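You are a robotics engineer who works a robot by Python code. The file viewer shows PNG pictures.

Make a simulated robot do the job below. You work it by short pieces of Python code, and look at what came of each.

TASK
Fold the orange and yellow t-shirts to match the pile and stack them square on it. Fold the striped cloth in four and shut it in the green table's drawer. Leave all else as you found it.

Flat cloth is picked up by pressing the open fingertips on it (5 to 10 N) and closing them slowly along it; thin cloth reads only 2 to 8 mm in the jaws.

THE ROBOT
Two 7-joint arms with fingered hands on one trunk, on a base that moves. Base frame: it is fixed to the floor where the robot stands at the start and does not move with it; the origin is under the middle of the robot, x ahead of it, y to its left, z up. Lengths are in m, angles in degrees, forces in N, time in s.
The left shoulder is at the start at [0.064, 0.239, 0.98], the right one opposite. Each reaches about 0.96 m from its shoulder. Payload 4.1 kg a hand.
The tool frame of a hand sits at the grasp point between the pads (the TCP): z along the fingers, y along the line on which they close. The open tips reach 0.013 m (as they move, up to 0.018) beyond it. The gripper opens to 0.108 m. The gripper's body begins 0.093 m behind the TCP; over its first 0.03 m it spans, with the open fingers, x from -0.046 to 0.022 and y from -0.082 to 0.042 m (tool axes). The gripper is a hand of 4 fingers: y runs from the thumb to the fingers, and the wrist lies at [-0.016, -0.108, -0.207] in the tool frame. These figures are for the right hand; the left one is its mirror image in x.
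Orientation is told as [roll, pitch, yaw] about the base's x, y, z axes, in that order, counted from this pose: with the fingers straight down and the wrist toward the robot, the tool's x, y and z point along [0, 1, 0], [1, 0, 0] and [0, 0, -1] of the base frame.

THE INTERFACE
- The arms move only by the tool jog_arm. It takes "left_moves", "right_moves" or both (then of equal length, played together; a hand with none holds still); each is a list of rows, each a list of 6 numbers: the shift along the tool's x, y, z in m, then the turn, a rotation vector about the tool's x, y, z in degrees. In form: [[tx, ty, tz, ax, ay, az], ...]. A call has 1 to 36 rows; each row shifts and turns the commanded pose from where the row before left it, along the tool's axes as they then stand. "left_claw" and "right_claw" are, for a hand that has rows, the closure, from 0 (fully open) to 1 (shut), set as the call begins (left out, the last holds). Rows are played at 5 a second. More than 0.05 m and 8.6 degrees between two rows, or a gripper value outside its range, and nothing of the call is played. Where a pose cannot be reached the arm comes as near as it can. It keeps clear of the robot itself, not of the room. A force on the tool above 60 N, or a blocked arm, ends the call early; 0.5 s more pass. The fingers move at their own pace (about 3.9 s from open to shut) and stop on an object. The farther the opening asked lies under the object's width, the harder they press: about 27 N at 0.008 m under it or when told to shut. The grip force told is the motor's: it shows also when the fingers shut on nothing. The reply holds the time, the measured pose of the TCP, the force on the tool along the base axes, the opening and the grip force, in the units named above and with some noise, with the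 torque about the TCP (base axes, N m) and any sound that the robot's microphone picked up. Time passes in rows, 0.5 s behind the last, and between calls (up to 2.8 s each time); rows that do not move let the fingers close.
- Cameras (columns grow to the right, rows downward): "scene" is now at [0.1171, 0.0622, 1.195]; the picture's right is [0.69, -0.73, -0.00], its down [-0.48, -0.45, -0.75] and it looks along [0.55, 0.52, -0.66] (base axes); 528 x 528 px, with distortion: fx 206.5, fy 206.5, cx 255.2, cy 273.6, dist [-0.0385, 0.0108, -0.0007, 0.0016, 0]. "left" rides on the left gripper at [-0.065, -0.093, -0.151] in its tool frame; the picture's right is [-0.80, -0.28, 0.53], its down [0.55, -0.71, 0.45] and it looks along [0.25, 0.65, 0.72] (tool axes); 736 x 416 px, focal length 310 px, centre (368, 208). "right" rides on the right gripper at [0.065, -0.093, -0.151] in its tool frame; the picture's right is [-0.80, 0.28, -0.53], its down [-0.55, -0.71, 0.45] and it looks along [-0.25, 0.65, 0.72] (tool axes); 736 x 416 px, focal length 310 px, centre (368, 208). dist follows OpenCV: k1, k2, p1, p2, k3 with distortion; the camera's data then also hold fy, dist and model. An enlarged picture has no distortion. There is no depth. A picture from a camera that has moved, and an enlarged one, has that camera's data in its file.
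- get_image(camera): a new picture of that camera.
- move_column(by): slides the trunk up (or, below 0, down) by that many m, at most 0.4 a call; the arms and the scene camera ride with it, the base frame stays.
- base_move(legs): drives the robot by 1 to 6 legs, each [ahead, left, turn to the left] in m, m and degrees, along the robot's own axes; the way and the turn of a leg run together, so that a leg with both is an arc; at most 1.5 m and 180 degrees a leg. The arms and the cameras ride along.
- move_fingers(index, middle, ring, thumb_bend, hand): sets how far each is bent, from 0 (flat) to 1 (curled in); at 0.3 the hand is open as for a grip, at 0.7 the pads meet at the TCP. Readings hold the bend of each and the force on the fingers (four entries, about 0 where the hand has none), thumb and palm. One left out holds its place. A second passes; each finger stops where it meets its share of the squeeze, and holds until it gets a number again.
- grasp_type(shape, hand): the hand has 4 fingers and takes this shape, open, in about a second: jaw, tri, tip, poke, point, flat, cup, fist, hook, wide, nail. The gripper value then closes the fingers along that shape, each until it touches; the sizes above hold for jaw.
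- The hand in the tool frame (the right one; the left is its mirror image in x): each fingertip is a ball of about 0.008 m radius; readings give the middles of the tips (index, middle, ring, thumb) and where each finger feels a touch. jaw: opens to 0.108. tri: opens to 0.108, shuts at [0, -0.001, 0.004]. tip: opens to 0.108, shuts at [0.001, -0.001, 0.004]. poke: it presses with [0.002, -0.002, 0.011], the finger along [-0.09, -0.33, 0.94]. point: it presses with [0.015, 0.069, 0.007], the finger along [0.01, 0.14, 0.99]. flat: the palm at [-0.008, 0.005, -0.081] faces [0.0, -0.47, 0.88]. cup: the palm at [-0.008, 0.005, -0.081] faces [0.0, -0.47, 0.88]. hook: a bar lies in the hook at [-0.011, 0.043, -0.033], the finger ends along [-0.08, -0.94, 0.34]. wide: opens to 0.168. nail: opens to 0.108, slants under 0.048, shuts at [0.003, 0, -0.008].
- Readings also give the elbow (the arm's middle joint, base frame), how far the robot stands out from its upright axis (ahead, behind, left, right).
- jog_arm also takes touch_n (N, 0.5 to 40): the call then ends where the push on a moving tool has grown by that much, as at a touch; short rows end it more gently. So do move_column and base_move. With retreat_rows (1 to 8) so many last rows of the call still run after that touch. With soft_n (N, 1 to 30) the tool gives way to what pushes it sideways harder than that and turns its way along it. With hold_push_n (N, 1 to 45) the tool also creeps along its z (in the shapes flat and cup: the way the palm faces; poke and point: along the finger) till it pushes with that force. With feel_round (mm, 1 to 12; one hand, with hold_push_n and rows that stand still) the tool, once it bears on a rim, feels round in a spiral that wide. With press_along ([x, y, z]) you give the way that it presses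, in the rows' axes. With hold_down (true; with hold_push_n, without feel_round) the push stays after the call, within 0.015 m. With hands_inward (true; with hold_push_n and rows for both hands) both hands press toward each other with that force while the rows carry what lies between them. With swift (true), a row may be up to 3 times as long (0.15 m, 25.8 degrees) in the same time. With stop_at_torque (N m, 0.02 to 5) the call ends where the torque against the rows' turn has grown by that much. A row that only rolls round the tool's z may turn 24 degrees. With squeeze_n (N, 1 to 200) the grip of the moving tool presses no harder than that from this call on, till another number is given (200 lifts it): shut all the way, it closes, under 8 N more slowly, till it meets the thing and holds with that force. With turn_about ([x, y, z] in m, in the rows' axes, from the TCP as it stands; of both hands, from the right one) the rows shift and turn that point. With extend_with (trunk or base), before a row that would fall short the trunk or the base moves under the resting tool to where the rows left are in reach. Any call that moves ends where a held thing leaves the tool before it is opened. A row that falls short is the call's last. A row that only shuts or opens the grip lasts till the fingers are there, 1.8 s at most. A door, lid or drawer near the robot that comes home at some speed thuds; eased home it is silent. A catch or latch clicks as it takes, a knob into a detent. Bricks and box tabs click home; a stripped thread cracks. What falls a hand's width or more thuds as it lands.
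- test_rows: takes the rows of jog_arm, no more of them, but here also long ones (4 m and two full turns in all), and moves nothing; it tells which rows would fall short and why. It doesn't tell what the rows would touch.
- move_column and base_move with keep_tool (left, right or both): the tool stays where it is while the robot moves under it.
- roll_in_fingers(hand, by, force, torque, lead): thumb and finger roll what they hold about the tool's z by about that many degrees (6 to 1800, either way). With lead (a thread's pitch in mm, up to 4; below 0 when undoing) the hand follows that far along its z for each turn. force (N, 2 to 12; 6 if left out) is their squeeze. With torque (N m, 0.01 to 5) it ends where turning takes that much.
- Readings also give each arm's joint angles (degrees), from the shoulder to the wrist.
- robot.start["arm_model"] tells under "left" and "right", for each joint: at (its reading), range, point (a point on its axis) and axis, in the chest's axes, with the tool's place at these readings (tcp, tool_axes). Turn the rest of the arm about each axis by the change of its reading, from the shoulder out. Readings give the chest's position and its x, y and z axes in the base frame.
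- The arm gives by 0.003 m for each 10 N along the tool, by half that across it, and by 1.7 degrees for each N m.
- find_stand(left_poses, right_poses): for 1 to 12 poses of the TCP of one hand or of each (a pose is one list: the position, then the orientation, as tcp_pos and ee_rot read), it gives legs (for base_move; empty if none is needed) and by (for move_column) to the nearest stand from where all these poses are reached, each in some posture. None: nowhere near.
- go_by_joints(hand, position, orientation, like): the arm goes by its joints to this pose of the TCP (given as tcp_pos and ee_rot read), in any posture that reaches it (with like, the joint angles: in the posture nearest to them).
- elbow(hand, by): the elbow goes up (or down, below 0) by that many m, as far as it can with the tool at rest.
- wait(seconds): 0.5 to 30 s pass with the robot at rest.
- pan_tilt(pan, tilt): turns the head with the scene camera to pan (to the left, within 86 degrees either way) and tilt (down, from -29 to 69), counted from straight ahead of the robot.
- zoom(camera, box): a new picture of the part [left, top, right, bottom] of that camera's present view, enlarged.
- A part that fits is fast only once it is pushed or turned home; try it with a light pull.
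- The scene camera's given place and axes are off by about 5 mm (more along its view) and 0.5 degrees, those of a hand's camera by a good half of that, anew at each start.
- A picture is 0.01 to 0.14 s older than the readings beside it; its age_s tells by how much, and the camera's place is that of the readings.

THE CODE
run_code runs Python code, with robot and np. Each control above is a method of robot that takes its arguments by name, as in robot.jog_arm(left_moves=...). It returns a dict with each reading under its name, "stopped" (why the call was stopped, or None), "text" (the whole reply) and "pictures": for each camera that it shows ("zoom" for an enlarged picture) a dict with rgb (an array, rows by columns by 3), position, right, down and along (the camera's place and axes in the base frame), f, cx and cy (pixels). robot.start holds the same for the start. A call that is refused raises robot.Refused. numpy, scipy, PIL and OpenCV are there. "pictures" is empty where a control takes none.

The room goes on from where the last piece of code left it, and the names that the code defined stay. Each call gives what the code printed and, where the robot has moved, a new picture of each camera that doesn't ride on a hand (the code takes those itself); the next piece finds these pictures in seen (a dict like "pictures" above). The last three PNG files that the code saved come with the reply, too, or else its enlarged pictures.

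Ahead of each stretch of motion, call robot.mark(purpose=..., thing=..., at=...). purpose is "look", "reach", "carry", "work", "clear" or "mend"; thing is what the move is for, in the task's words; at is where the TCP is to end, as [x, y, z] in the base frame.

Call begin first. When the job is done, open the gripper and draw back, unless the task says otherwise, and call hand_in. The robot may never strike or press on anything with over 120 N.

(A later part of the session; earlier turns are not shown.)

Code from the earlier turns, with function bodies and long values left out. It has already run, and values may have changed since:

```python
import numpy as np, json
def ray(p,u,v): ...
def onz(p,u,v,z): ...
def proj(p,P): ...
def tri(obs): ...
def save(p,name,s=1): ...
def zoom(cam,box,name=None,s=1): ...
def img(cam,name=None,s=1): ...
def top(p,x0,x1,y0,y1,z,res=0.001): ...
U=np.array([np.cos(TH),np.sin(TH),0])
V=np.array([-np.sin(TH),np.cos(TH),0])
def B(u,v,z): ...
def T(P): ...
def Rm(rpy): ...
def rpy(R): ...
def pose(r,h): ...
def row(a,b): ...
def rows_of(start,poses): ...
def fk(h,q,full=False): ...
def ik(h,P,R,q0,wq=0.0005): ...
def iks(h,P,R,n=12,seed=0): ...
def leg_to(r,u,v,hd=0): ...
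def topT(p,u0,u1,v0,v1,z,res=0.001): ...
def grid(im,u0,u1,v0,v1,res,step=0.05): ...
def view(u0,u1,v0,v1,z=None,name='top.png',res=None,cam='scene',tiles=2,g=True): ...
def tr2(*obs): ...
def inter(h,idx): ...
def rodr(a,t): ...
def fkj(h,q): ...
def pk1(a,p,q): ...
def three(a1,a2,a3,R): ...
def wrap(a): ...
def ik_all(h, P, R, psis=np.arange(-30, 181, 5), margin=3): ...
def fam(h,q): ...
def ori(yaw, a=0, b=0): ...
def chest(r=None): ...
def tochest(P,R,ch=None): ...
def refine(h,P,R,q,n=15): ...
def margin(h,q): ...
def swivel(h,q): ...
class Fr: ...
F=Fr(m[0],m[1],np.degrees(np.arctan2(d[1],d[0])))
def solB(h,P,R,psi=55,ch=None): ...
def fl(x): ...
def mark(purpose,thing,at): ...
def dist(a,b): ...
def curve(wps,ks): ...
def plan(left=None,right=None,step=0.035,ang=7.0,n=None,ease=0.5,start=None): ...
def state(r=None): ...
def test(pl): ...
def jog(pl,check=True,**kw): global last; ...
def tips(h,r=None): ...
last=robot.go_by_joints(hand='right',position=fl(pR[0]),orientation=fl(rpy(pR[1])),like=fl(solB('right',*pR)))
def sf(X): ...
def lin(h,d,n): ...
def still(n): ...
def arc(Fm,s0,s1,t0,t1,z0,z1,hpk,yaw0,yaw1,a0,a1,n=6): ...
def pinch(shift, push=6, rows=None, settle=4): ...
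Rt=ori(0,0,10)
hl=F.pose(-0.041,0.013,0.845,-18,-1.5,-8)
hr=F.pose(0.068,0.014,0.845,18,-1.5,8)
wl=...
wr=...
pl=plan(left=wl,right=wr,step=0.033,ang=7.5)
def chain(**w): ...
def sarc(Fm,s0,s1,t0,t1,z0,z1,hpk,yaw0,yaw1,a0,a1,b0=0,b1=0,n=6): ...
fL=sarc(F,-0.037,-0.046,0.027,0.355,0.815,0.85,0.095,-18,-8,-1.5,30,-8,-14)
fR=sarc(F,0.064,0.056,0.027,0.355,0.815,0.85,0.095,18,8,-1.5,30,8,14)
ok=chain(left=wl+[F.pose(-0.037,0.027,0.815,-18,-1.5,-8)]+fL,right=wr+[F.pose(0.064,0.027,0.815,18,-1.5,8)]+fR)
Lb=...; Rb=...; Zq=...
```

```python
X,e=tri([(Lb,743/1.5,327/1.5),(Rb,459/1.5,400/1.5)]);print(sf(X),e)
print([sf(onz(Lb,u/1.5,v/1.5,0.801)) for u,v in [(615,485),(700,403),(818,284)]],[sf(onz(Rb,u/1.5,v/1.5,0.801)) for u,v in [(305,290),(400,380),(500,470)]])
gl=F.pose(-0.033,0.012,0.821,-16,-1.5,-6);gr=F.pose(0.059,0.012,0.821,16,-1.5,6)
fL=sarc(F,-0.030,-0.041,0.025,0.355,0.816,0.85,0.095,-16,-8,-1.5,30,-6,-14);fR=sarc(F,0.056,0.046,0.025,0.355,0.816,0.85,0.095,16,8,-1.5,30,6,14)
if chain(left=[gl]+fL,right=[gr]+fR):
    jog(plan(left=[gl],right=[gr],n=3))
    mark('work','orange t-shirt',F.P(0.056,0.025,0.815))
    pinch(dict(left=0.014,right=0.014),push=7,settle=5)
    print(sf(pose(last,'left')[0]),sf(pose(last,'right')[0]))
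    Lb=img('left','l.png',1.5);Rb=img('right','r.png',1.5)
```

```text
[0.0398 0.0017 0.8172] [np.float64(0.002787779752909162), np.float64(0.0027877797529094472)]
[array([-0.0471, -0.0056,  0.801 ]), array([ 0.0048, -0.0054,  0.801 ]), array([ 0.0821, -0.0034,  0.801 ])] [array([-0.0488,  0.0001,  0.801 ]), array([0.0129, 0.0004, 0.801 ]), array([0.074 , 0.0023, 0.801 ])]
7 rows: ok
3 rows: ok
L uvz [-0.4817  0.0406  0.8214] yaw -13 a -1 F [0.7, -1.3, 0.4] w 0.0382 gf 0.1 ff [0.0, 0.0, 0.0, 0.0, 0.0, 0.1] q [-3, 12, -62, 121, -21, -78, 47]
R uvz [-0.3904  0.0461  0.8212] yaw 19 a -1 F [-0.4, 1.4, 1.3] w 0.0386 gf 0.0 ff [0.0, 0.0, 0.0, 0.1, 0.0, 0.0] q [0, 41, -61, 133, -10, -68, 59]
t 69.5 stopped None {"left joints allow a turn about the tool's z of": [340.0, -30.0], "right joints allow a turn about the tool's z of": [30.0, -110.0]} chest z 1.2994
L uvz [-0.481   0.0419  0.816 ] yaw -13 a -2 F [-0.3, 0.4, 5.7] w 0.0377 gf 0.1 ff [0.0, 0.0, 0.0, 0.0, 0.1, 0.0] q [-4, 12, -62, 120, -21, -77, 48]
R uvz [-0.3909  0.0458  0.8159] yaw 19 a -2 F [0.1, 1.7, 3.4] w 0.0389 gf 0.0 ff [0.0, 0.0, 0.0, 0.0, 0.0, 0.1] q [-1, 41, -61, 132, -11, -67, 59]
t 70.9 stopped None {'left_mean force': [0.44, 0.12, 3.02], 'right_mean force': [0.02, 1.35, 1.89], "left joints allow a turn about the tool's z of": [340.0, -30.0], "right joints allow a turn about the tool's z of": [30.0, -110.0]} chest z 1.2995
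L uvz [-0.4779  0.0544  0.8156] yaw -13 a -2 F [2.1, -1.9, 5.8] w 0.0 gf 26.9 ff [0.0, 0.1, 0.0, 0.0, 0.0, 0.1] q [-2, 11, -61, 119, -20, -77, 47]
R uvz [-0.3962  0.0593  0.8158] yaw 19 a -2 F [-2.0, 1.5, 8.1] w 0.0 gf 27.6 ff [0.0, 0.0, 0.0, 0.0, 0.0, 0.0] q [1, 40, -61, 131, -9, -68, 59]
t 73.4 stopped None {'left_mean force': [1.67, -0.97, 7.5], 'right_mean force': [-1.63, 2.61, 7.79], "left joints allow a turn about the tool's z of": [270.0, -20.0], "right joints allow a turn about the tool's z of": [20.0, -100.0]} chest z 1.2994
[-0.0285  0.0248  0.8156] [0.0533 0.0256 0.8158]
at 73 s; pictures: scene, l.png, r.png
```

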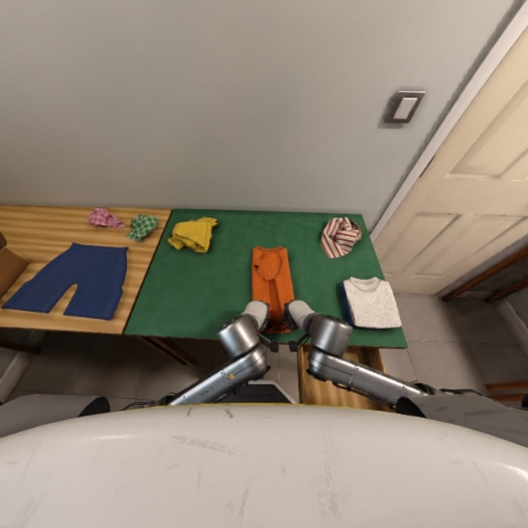

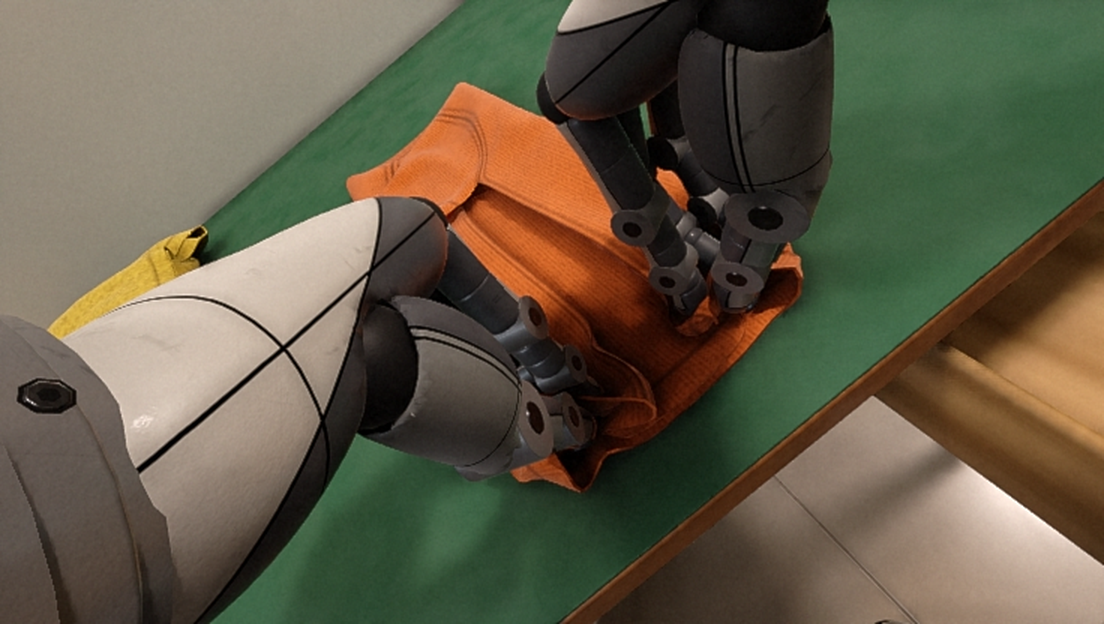

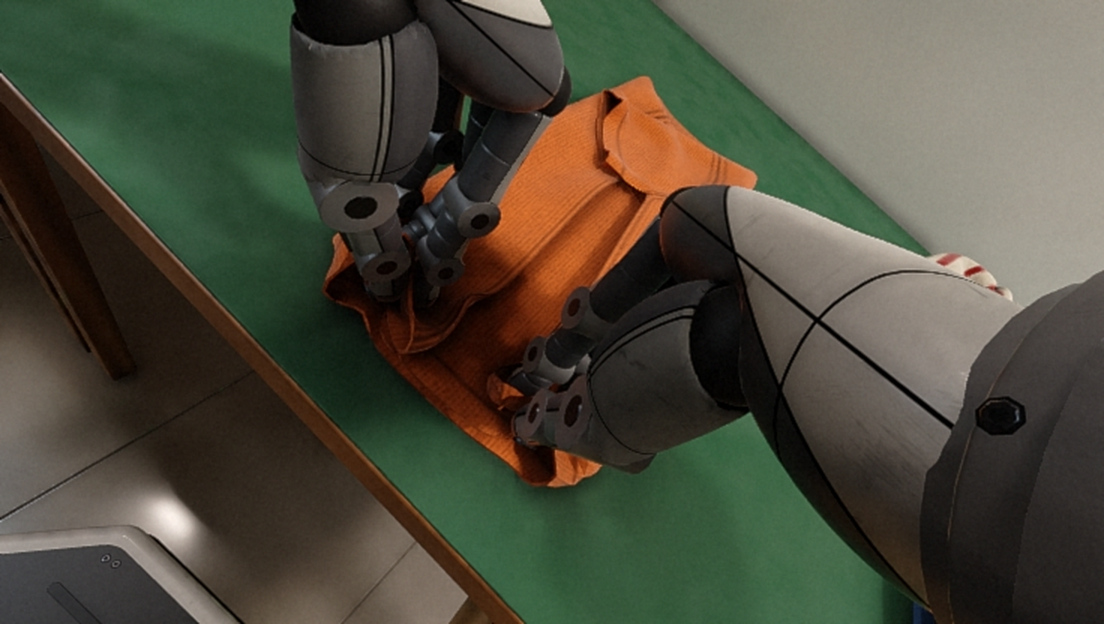

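```python
mark('work','orange t-shirt',F.P(0.046,0.355,0.85))
jog(plan(left=[F.pose(-0.031,0.052,0.845,-15,1,-7)],right=[F.pose(0.054,0.052,0.845,15,1,7)],n=3))
zoom('left',[320,150,560,370],'z1.png',1.5);zoom('right',[190,150,430,370],'z2.png',1.5)
Zq=zoom('scene',[235,275,315,355],'z3.png',2)
```

```text
3 rows: ok
L uvz [-0.4816  0.0807  0.8423] yaw -12 a 1 F [1.5, -1.1, -1.0] w 0.0 gf 27.4 ff [0.0, 0.1, 0.0, 0.0, 0.1, 0.0] q [6, 12, -60, 122, -12, -85, 51]
R uvz [-0.3969  0.0855  0.8428] yaw 18 a 1 F [-1.3, 0.8, 0.4] w 0.0 gf 27.4 ff [0.1, 0.0, 0.0, 0.0, 0.0, 0.0] q [7, 39, -58, 133, 0, -74, 58]
t 74.6 stopped None {"left joints allow a turn about the tool's z of": [340.0, -20.0], "right joints allow a turn about the tool's z of": [30.0, -310.0]} chest z 1.2995
at 75 s; pictures: scene, z1.png, z2.png, z3.png
```

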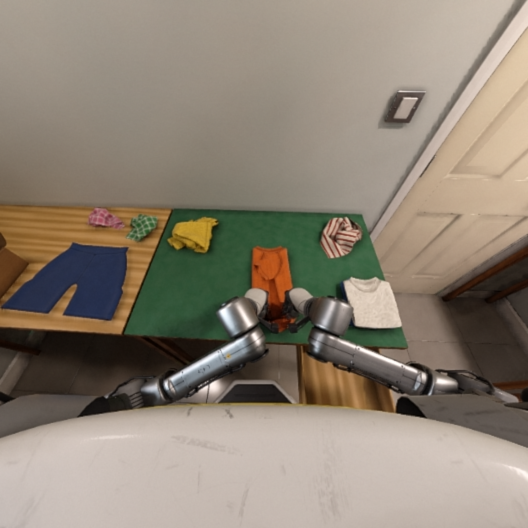

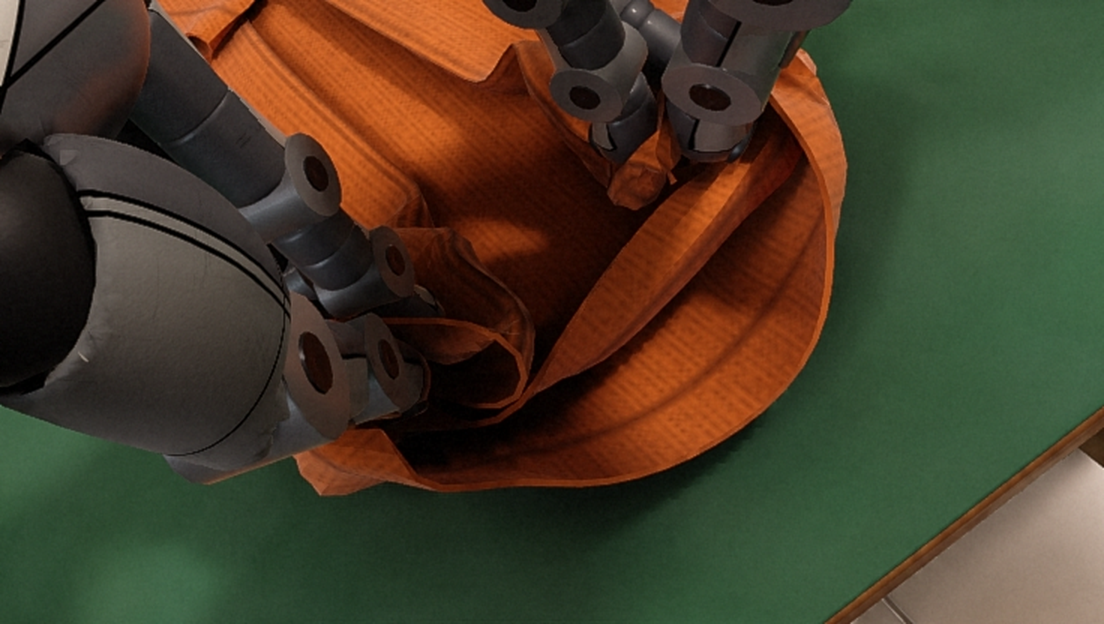

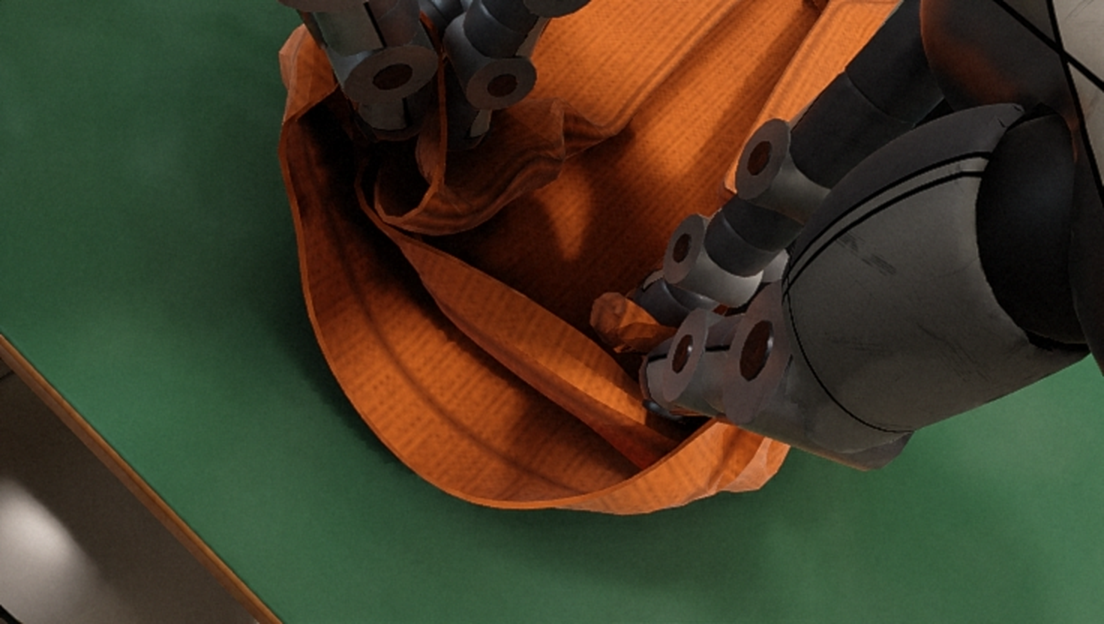

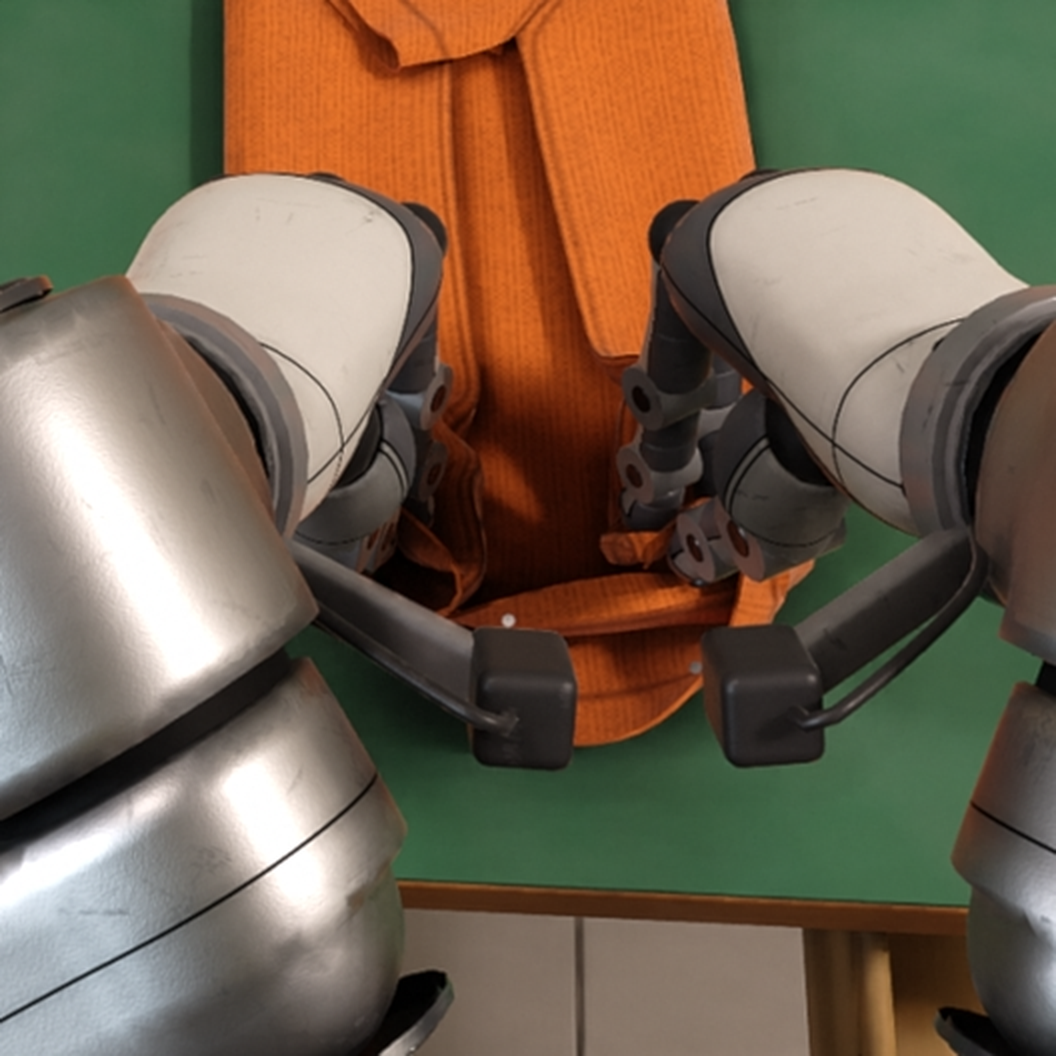

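```python
fL=sarc(F,-0.028,-0.042,0.025,0.350,0.816,0.850,0.10,-16,-8,-1.5,30,-6,-14,n=8)[1:];fR=sarc(F,0.053,0.052,0.025,0.350,0.816,0.850,0.10,16,8,-1.5,30,6,14,n=8)[1:]
jog(plan(left=fL,right=fR,step=0.024,ang=5))
Lb=img('left','l.png',1.5);Rb=img('right','r.png',1.5)
Zq=zoom('scene',[220,220,320,320],'z3.png',2)
```

```text
17 rows: ok
L uvz [-0.5088  0.3797  0.8499] yaw -5 a 30 F [3.0, -0.8, -0.8] w 0.0 gf 27.1 ff [0.0, 0.1, 0.1, 0.1, 0.0, 0.0] q [55, 8, -43, 55, 48, -78, 43]
R uvz [-0.4137  0.3832  0.8495] yaw 11 a 30 F [-1.6, -0.8, 0.5] w 0.0 gf 27.0 ff [0.1, 0.1, 0.0, 0.0, 0.1, 0.0] q [51, 22, -44, 66, 55, -79, 38]
t 78.7 stopped None {"left joints allow a turn about the tool's z of": [40.0, -20.0], "right joints allow a turn about the tool's z of": [20.0, -50.0]} chest z 1.2999
at 79 s; pictures: scene, l.png, r.png, z3.png
```

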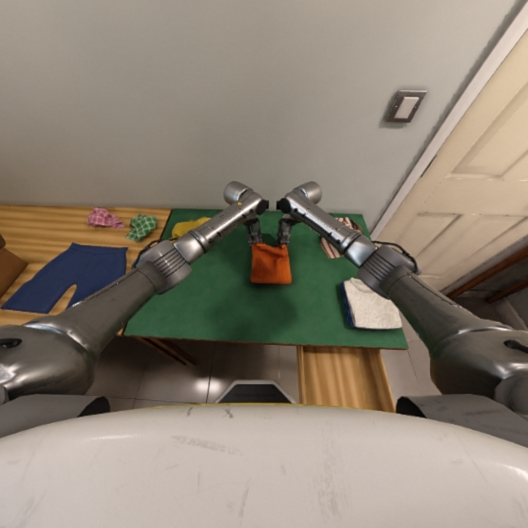

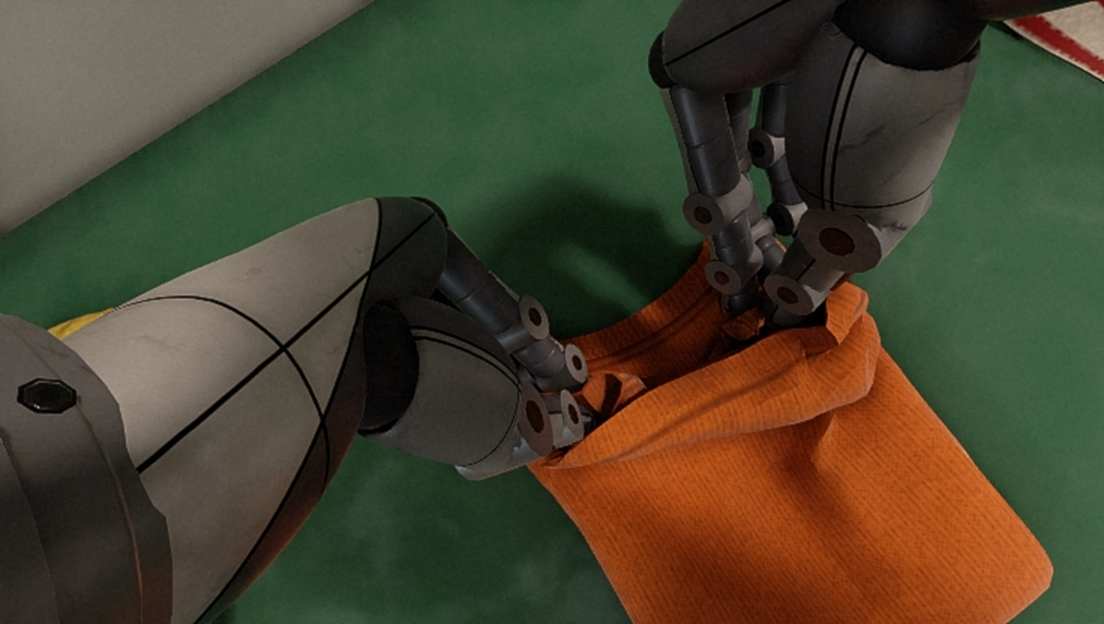

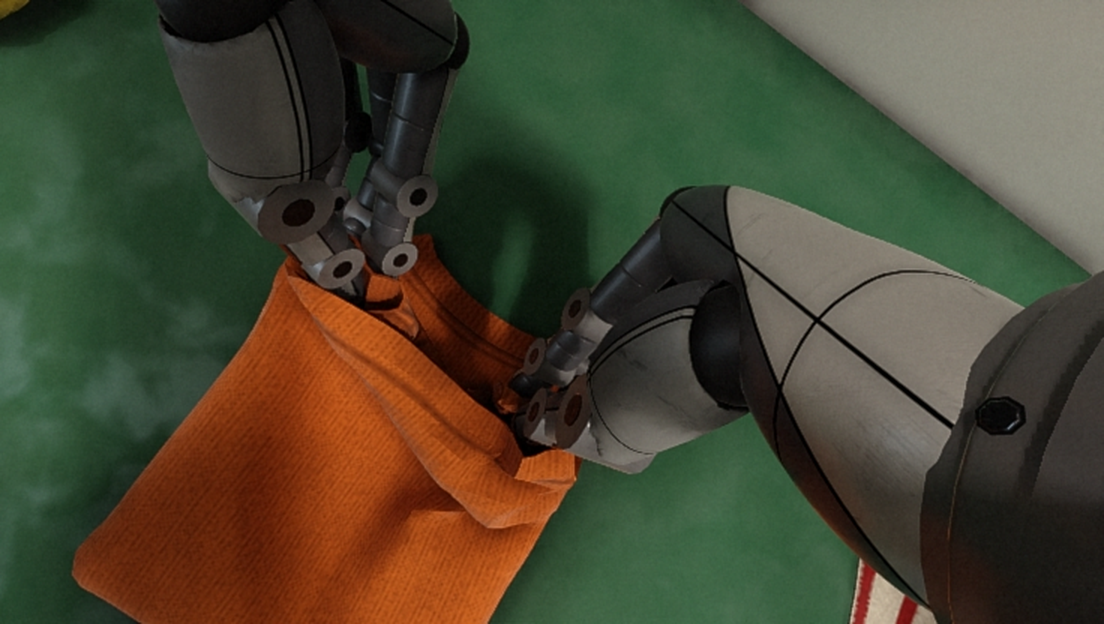

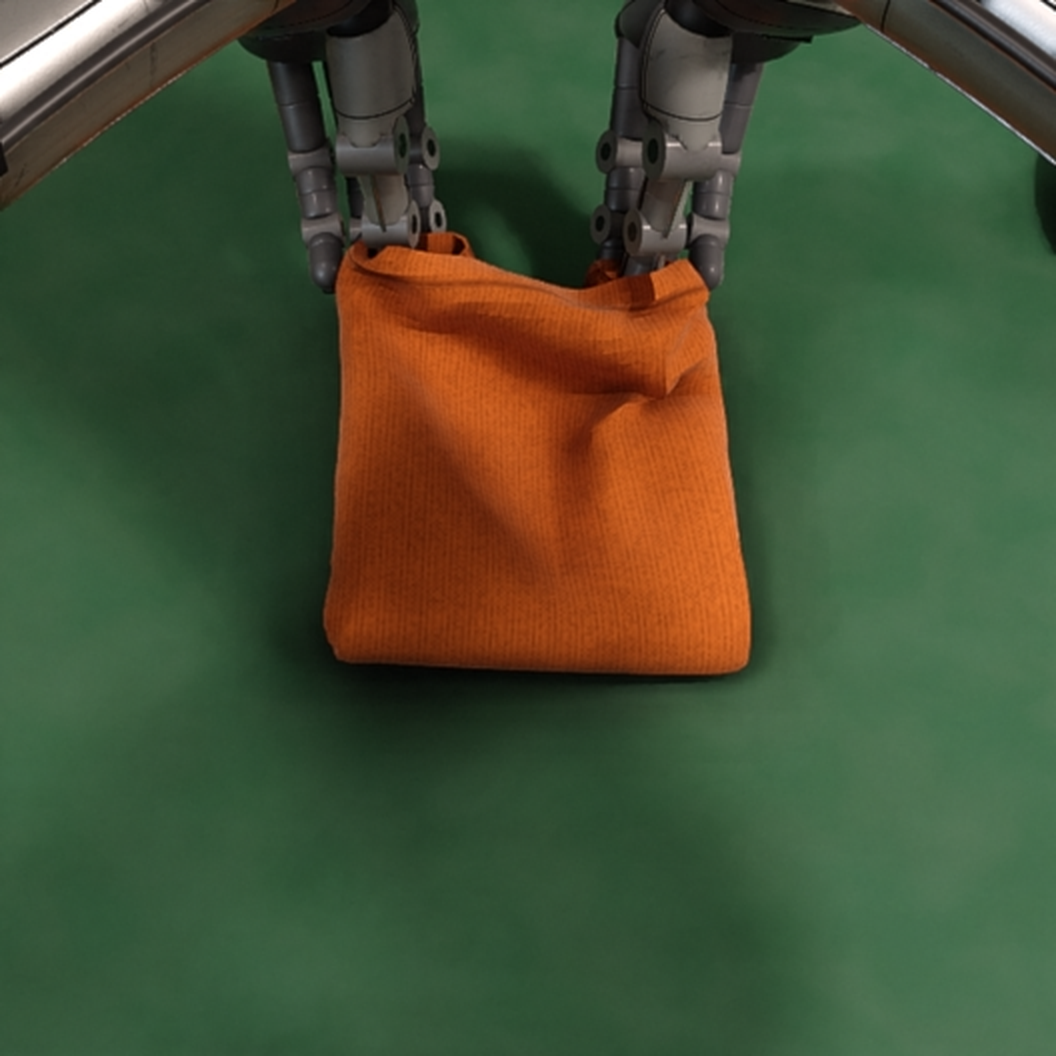

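```python
for u,v in [(335,660),(745,674),(323,615),(750,640),(335,300)]:
    print((u,v),sf(onz(Zq,u/2,v/2,0.808)))
print('neck R',sf(onz(Lb,708/1.5,240/1.5,0.806)),'neck mid',sf(onz(Lb,630/1.5,315/1.5,0.803)),'neck L',sf(onz(Rb,430/1.5,234/1.5,0.806)),'mid',sf(onz(Rb,490/1.5,308/1.5,0.803)))
print('fold corners',sf(onz(Lb,1053/1.5,575/1.5,0.812)),sf(onz(Rb,73/1.5,572/1.5,0.812)))
```

```text
(335, 660) [-0.0719  0.1962  0.808 ]
(745, 674) [0.0791 0.1894 0.808 ]
(323, 615) [-0.0764  0.2159  0.808 ]
(750, 640) [0.0824 0.204  0.808 ]
(335, 300) [-0.0726  0.3703  0.808 ]
neck R [0.0578 0.3821 0.806 ] neck mid [0.0058 0.3721 0.803 ] neck L [-0.0366  0.3917  0.806 ] mid [0.0085 0.3774 0.803 ]
fold corners [0.0864 0.1927 0.812 ] [-0.0697  0.1948  0.812 ]
at 79 s; pictures: none, as the robot has not moved
```

```python
jog(plan(left=[F.pose(-0.045,0.358,0.843,-8,30,-14)],right=[F.pose(0.056,0.356,0.843,8,30,14)],n=2))
mark('clear','orange t-shirt',F.P(0.056,0.38,0.85))
jog(plan(left=[F.pose(-0.045,0.380,0.849,-8,18,-14)],right=[F.pose(0.056,0.378,0.849,8,18,14)],n=7,ease=0),left_claw=0.62,right_claw=0.62)
Lb=img('left','l.png',1.5);Rb=img('right','r.png',1.5)
Zq=zoom('scene',[220,220,320,320],'z3.png',2)
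```

```text
2 rows: ok
L uvz [-0.5118  0.3864  0.843 ] yaw -5 a 30 F [2.6, -0.9, -0.8] w 0.0 gf 26.8 ff [0.0, 0.1, 0.1, 0.0, 0.0, 0.0] q [56, 7, -44, 52, 49, -76, 41]
R uvz [-0.4101  0.3895  0.8435] yaw 10 a 30 F [-1.6, -0.6, -0.5] w 0.0 gf 27.2 ff [0.0, 0.0, 0.0, 0.0, 0.0, 0.0] q [51, 21, -44, 63, 55, -78, 37]
t 79.9 stopped None {"left joints allow a turn about the tool's z of": [40.0, -20.0], "right joints allow a turn about the tool's z of": [30.0, -40.0]} chest z 1.2999
7 rows: ok
L uvz [-0.5118  0.4085  0.8484] yaw -5 a 18 F [1.4, -1.4, 0.3] w 0.0396 gf 0.0 ff [0.0, 0.0, 0.0, 0.1, 0.0, 0.1] q [52, 10, -44, 61, 39, -69, 45]
R uvz [-0.412   0.4122  0.8486] yaw 11 a 18 F [-0.5, 1.7, 0.7] w 0.0408 gf 0.1 ff [0.0, 0.0, 0.0, 0.0, 0.1, 0.1] q [47, 24, -44, 71, 48, -69, 38]
t 81.8 stopped None {"left joints allow a turn about the tool's z of": [50.0, -30.0], "right joints allow a turn about the tool's z of": [30.0, -50.0]} chest z 1.2999
at 82 s; pictures: scene, l.png, r.png, z3.png
```

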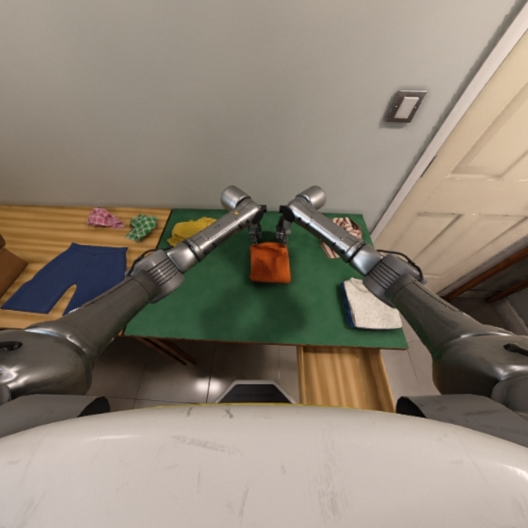

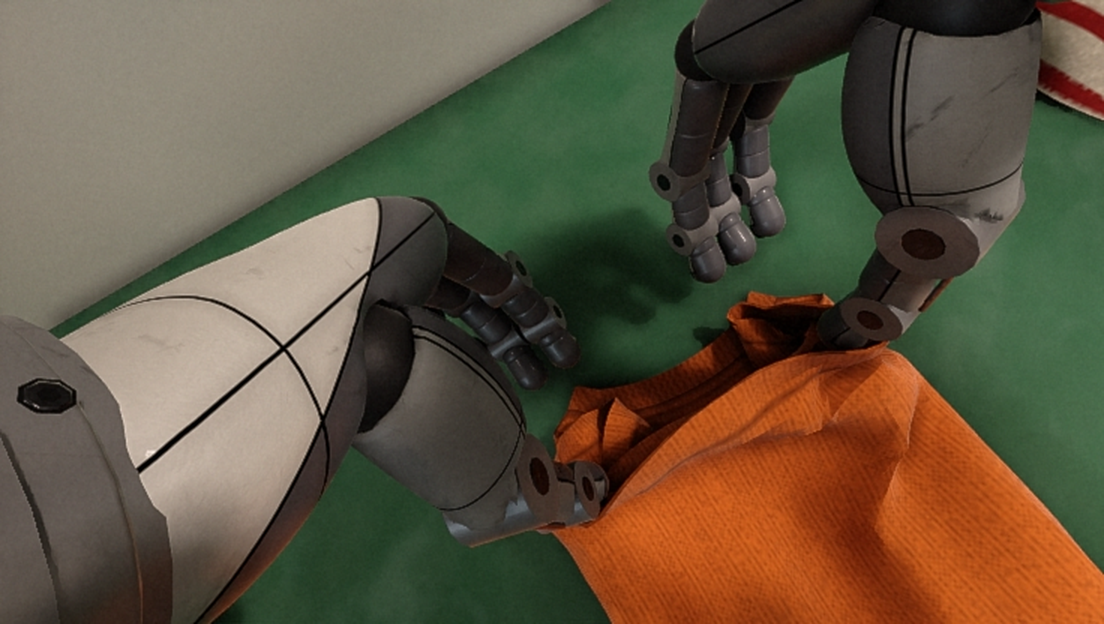

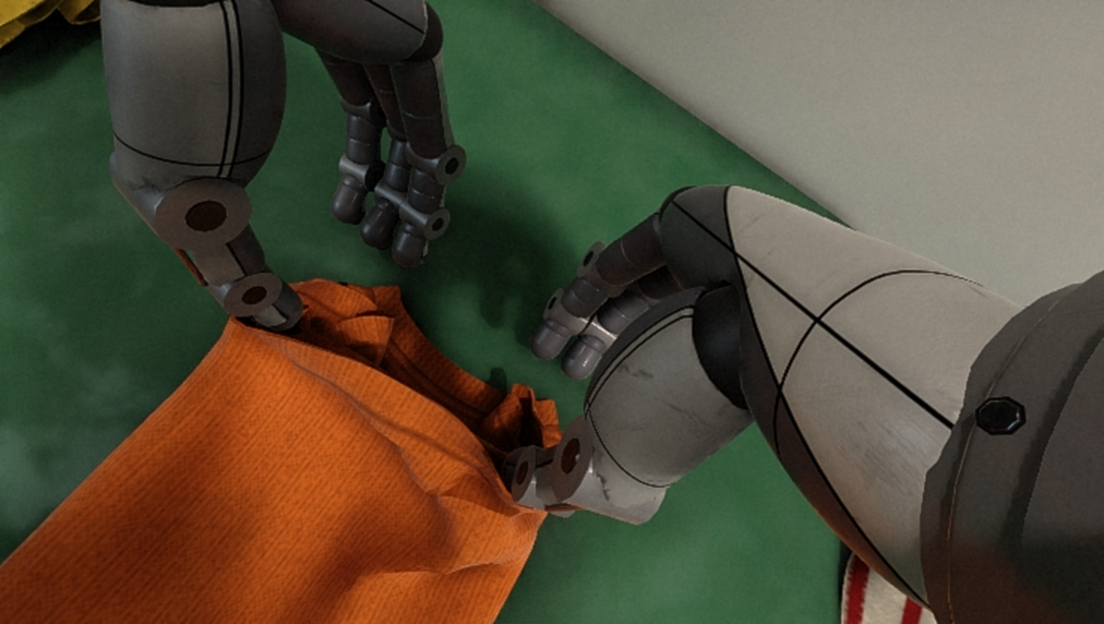

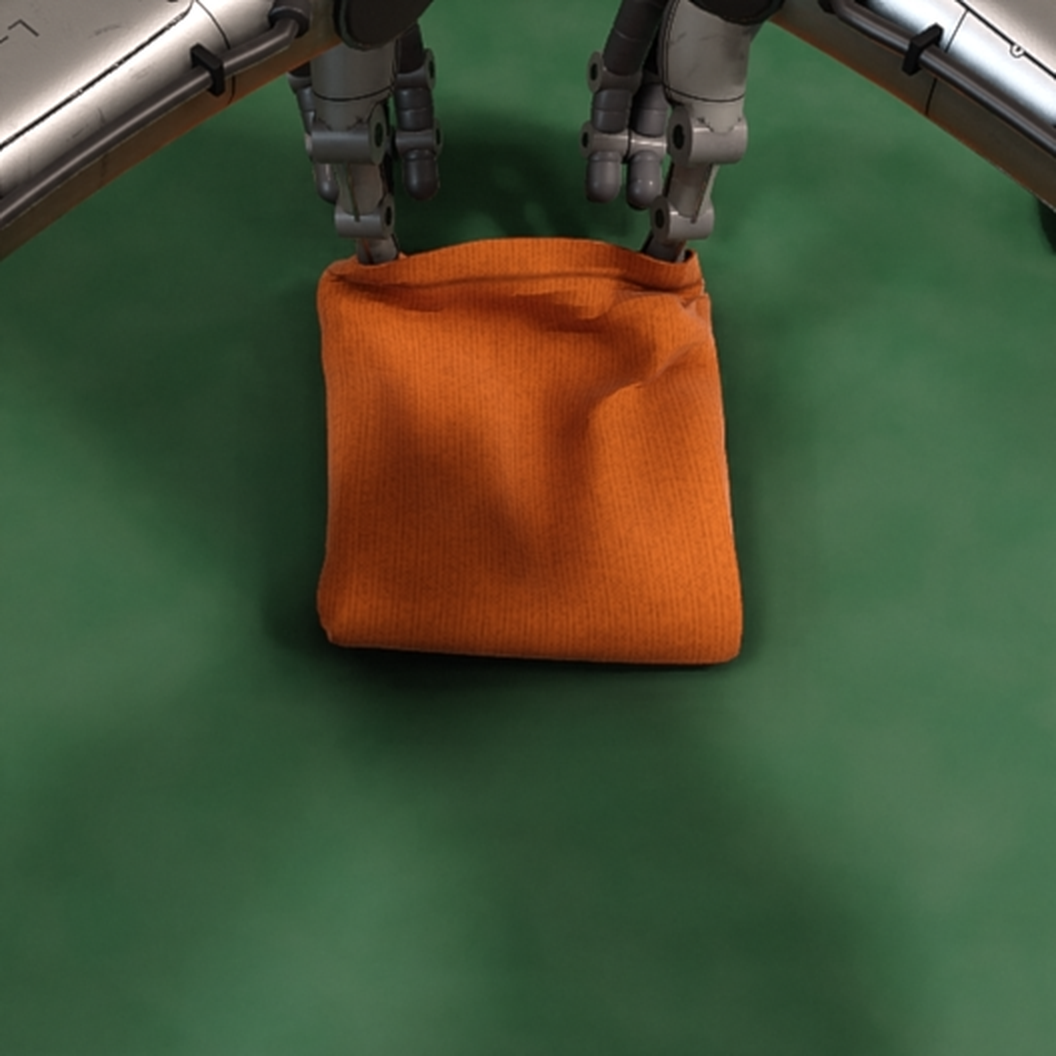

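```python
pl_=F.pose(-0.062,0.345,0.875,-90,-16);pr_=F.pose(-0.062,0.232,0.875,90,17)
wl=[F.pose(-0.046,0.420,0.857,-10,15,-14),F.pose(-0.085,0.425,0.90,-35,5,-9),F.pose(-0.10,0.385,0.91,-70,-8,-3),pl_]
wr=[F.pose(0.057,0.418,0.857,10,15,14),F.pose(0.085,0.385,0.915,32,15,9),F.pose(0.03,0.255,0.925,70,16,3),pr_]
gl=F.pose(-0.048,0.345,0.82,-90,-35);gr=F.pose(-0.048,0.232,0.82,90,36)
ul=F.pose(0.04,0.345,1.0,-90,0);ur=F.pose(0.04,0.232,1.0,90,1)
if chain(left=wl+[gl,ul],right=wr+[gr,ur]):
    mark('reach','orange t-shirt',pl_)
    jog(plan(left=wl,right=wr,step=0.03,ang=7.5))
    Lb=img('left','l.png',1.5);Rb=img('right','r.png',1.5)
    Zq=zoom('scene',[220,220,320,320],'z3.png',2)
```

```text
6 rows: ok
17 rows: ok
L uvz [-0.5286  0.3724  0.8755] yaw -87 a -16 F [1.5, 0.2, 0.7] w 0.0396 gf 0.0 ff [0.0, 0.0, 0.0, 0.0, 0.0, 0.0] q [49, 20, -38, 66, 90, -66, -62]
R uvz [-0.5213  0.2592  0.8754] yaw 93 a 17 F [0.5, 0.7, -1.8] w 0.0408 gf 0.0 ff [0.0, 0.0, 0.0, 0.0, 0.1, 0.0] q [52, 24, -60, 95, 63, -77, -20]
t 86.8 stopped None {"left joints allow a turn about the tool's z of": [30.0, -70.0], "right joints allow a turn about the tool's z of": [130.0, -60.0]} chest z 1.2992
at 87 s; pictures: scene, l.png, r.png, z3.png
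```

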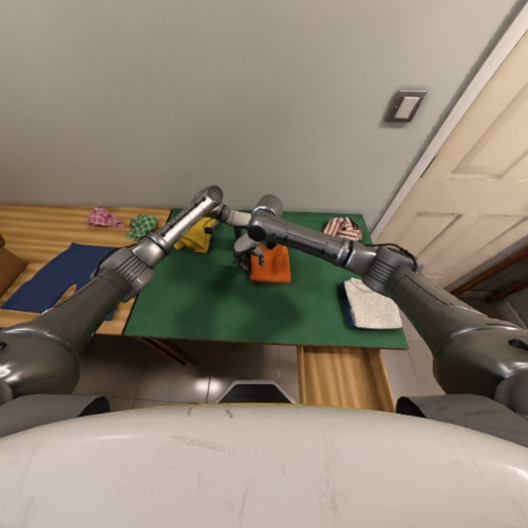

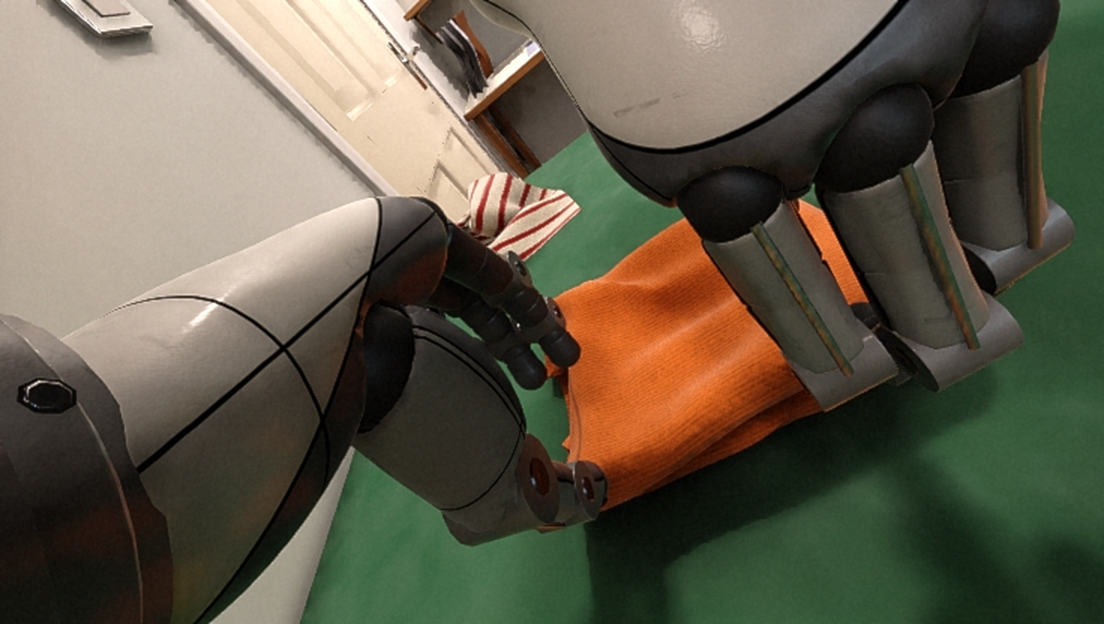

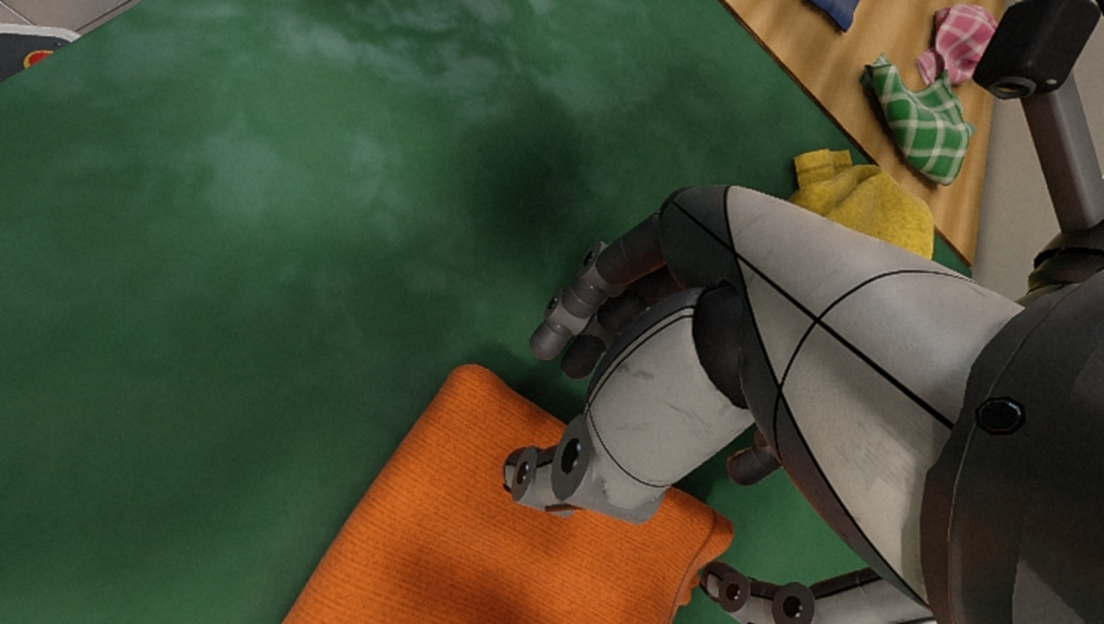

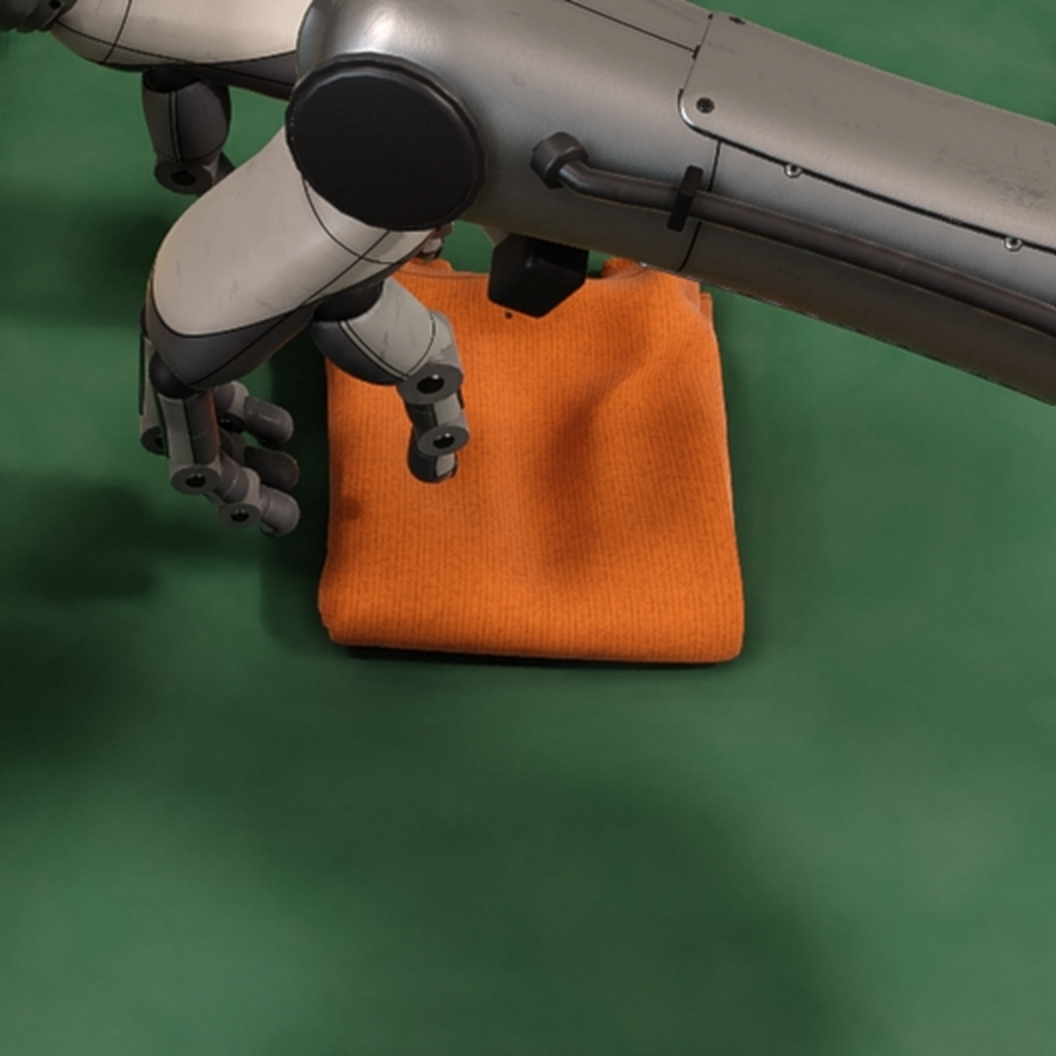

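```python
print('L bottom edge',[sf(onz(Lb,u/1.5,v/1.5,0.804)) for u,v in [(612,507),(720,458),(815,412)]])
for zz in (0.81,0.82):
  print(zz,'R',[sf(onz(Rb,u/1.5,v/1.5,zz)) for u,v in [(475,365),(560,425),(680,490),(735,530),(445,380),(290,620)]])
  print(zz,'S',[sf(onz(Zq,u/2,v/2,zz)) for u,v in [(318,605),(329,480),(326,380),(340,646),(735,660),(744,630),(712,295)]])
zoom('left',[340,130,600,370],'z1.png',1.5)
print(last['left_fingertips'],last['right_fingertips'])
```

```text
L bottom edge [array([-0.0656,  0.3657,  0.804 ]), array([-0.0697,  0.3089,  0.804 ]), array([-0.0716,  0.265 ,  0.804 ])]
0.81 R [array([-0.0769,  0.2108,  0.81  ]), array([-0.0734,  0.2688,  0.81  ]), array([-0.078 ,  0.3577,  0.81  ]), array([-0.0748,  0.4063,  0.81  ]), array([-0.0622,  0.2013,  0.81  ]), array([0.0519, 0.1976, 0.81  ])]
0.81 S [array([-0.0789,  0.2187,  0.81  ]), array([-0.0751,  0.2764,  0.81  ]), array([-0.0766,  0.326 ,  0.81  ]), array([-0.0706,  0.2006,  0.81  ]), array([0.0749, 0.1938, 0.81  ]), array([0.0795, 0.2068, 0.81  ]), array([0.0827, 0.37  , 0.81  ])]
0.82 R [array([-0.0743,  0.2089,  0.82  ]), array([-0.071 ,  0.2645,  0.82  ]), array([-0.0754,  0.3497,  0.82  ]), array([-0.0723,  0.3963,  0.82  ]), array([-0.0602,  0.1999,  0.82  ]), array([0.0491, 0.1963, 0.82  ])]
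0.82 S [array([-0.0786,  0.2123,  0.82  ]), array([-0.0749,  0.2692,  0.82  ]), array([-0.0764,  0.318 ,  0.82  ]), array([-0.0705,  0.1945,  0.82  ]), array([0.0729, 0.1878, 0.82  ]), array([0.0775, 0.2006, 0.82  ]), array([0.0806, 0.3614, 0.82  ])]
[[-0.0094, 0.0286, 0.0062], [0.0102, 0.028, 0.0037], [0.0271, 0.028, 0.0015], [0.0026, -0.0291, 0.0026]] [[0.0081, 0.028, 0.0047], [-0.0103, 0.0274, 0.0039], [-0.0276, 0.0282, -0.0001], [-0.0027, -0.0288, 0.0028]]
at 87 s; pictures: z1.png
```

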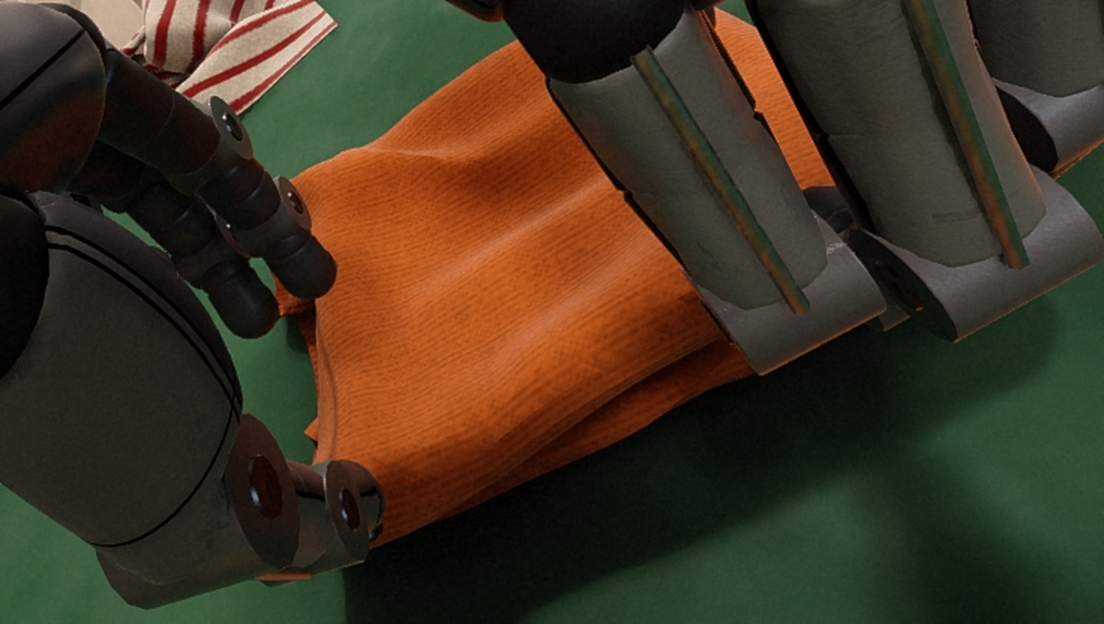

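```python
gl=F.pose(-0.060,0.345,0.825,-90,-16);gr=F.pose(-0.061,0.232,0.825,90,17)
jog(plan(left=[gl],right=[gr],n=4))
jog(dict(left_moves=still(5),right_moves=still(5)),check=False,hold_push_n=7)
for h in ('left','right'): print(h,[np.r_[F.inv(*t[:2]),t[2]].round(4).tolist() for t in tips(h)])
zoom('left',[340,150,600,390],'z1.png',1.5);zoom('right',[240,180,480,400],'z2.png',1.5)
Zq=zoom('scene',[230,230,300,300],'z3.png',2)
```

```text
4 rows: ok
L uvz [-0.5248  0.3725  0.8247] yaw -87 a -16 F [0.1, -0.4, -0.3] w 0.0396 gf 0.1 ff [0.0, 0.1, 0.1, 0.1, 0.0, 0.1] q [49, 16, -37, 56, 90, -64, -70]
R uvz [-0.5205  0.2592  0.8251] yaw 93 a 17 F [-0.2, 1.6, -0.4] w 0.0408 gf 0.1 ff [0.1, 0.0, 0.0, 0.1, 0.1, 0.0] q [49, 22, -62, 89, 61, -73, -24]
t 88.1 stopped None {"left joints allow a turn about the tool's z of": [10.0, -70.0], "right joints allow a turn about the tool's z of": [140.0, -60.0]} chest z 1.2992
L uvz [-0.5232  0.3727  0.8204] yaw -87 a -16 F [-1.4, -2.8, 7.4] w 0.0413 gf 0.1 ff [0.0, 0.1, 0.1, 0.0, 7.0, 0.1] q [49, 16, -37, 54, 90, -64, -72]
R uvz [-0.5202  0.2598  0.8197] yaw 93 a 17 F [-1.8, 0.6, 7.3] w 0.0406 gf 0.1 ff [6.5, 0.1, 0.0, 0.1, 0.0, 0.0] q [48, 22, -62, 88, 61, -72, -24]
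t 89.8 stopped None {'left_mean force': [-0.52, -1.49, 4.3], 'left_touch': [None, None, None, [-0.0009, -0.0326, 0.0136]], 'right_mean force': [-1.74, 0.78, 4.42], 'right_touch': [[0.0069, 0.028, 0.0121], None, None, None], "left joints allow a turn about the tool's z of": [10.0, -70.0], "right joints allow a turn about the tool's z of": [130.0, -60.0]} chest z 1.2993
left [[-0.0284, 0.3357, 0.8222], [-0.0298, 0.3553, 0.8245], [-0.0304, 0.3722, 0.8266], [-0.085, 0.3475, 0.81]]
right [[-0.0854, 0.2232, 0.8086], [-0.0855, 0.2424, 0.8081], [-0.0874, 0.2597, 0.8117], [-0.032, 0.2347, 0.8252]]
at 90 s; pictures: scene, z1.png, z2.png, z3.png
```

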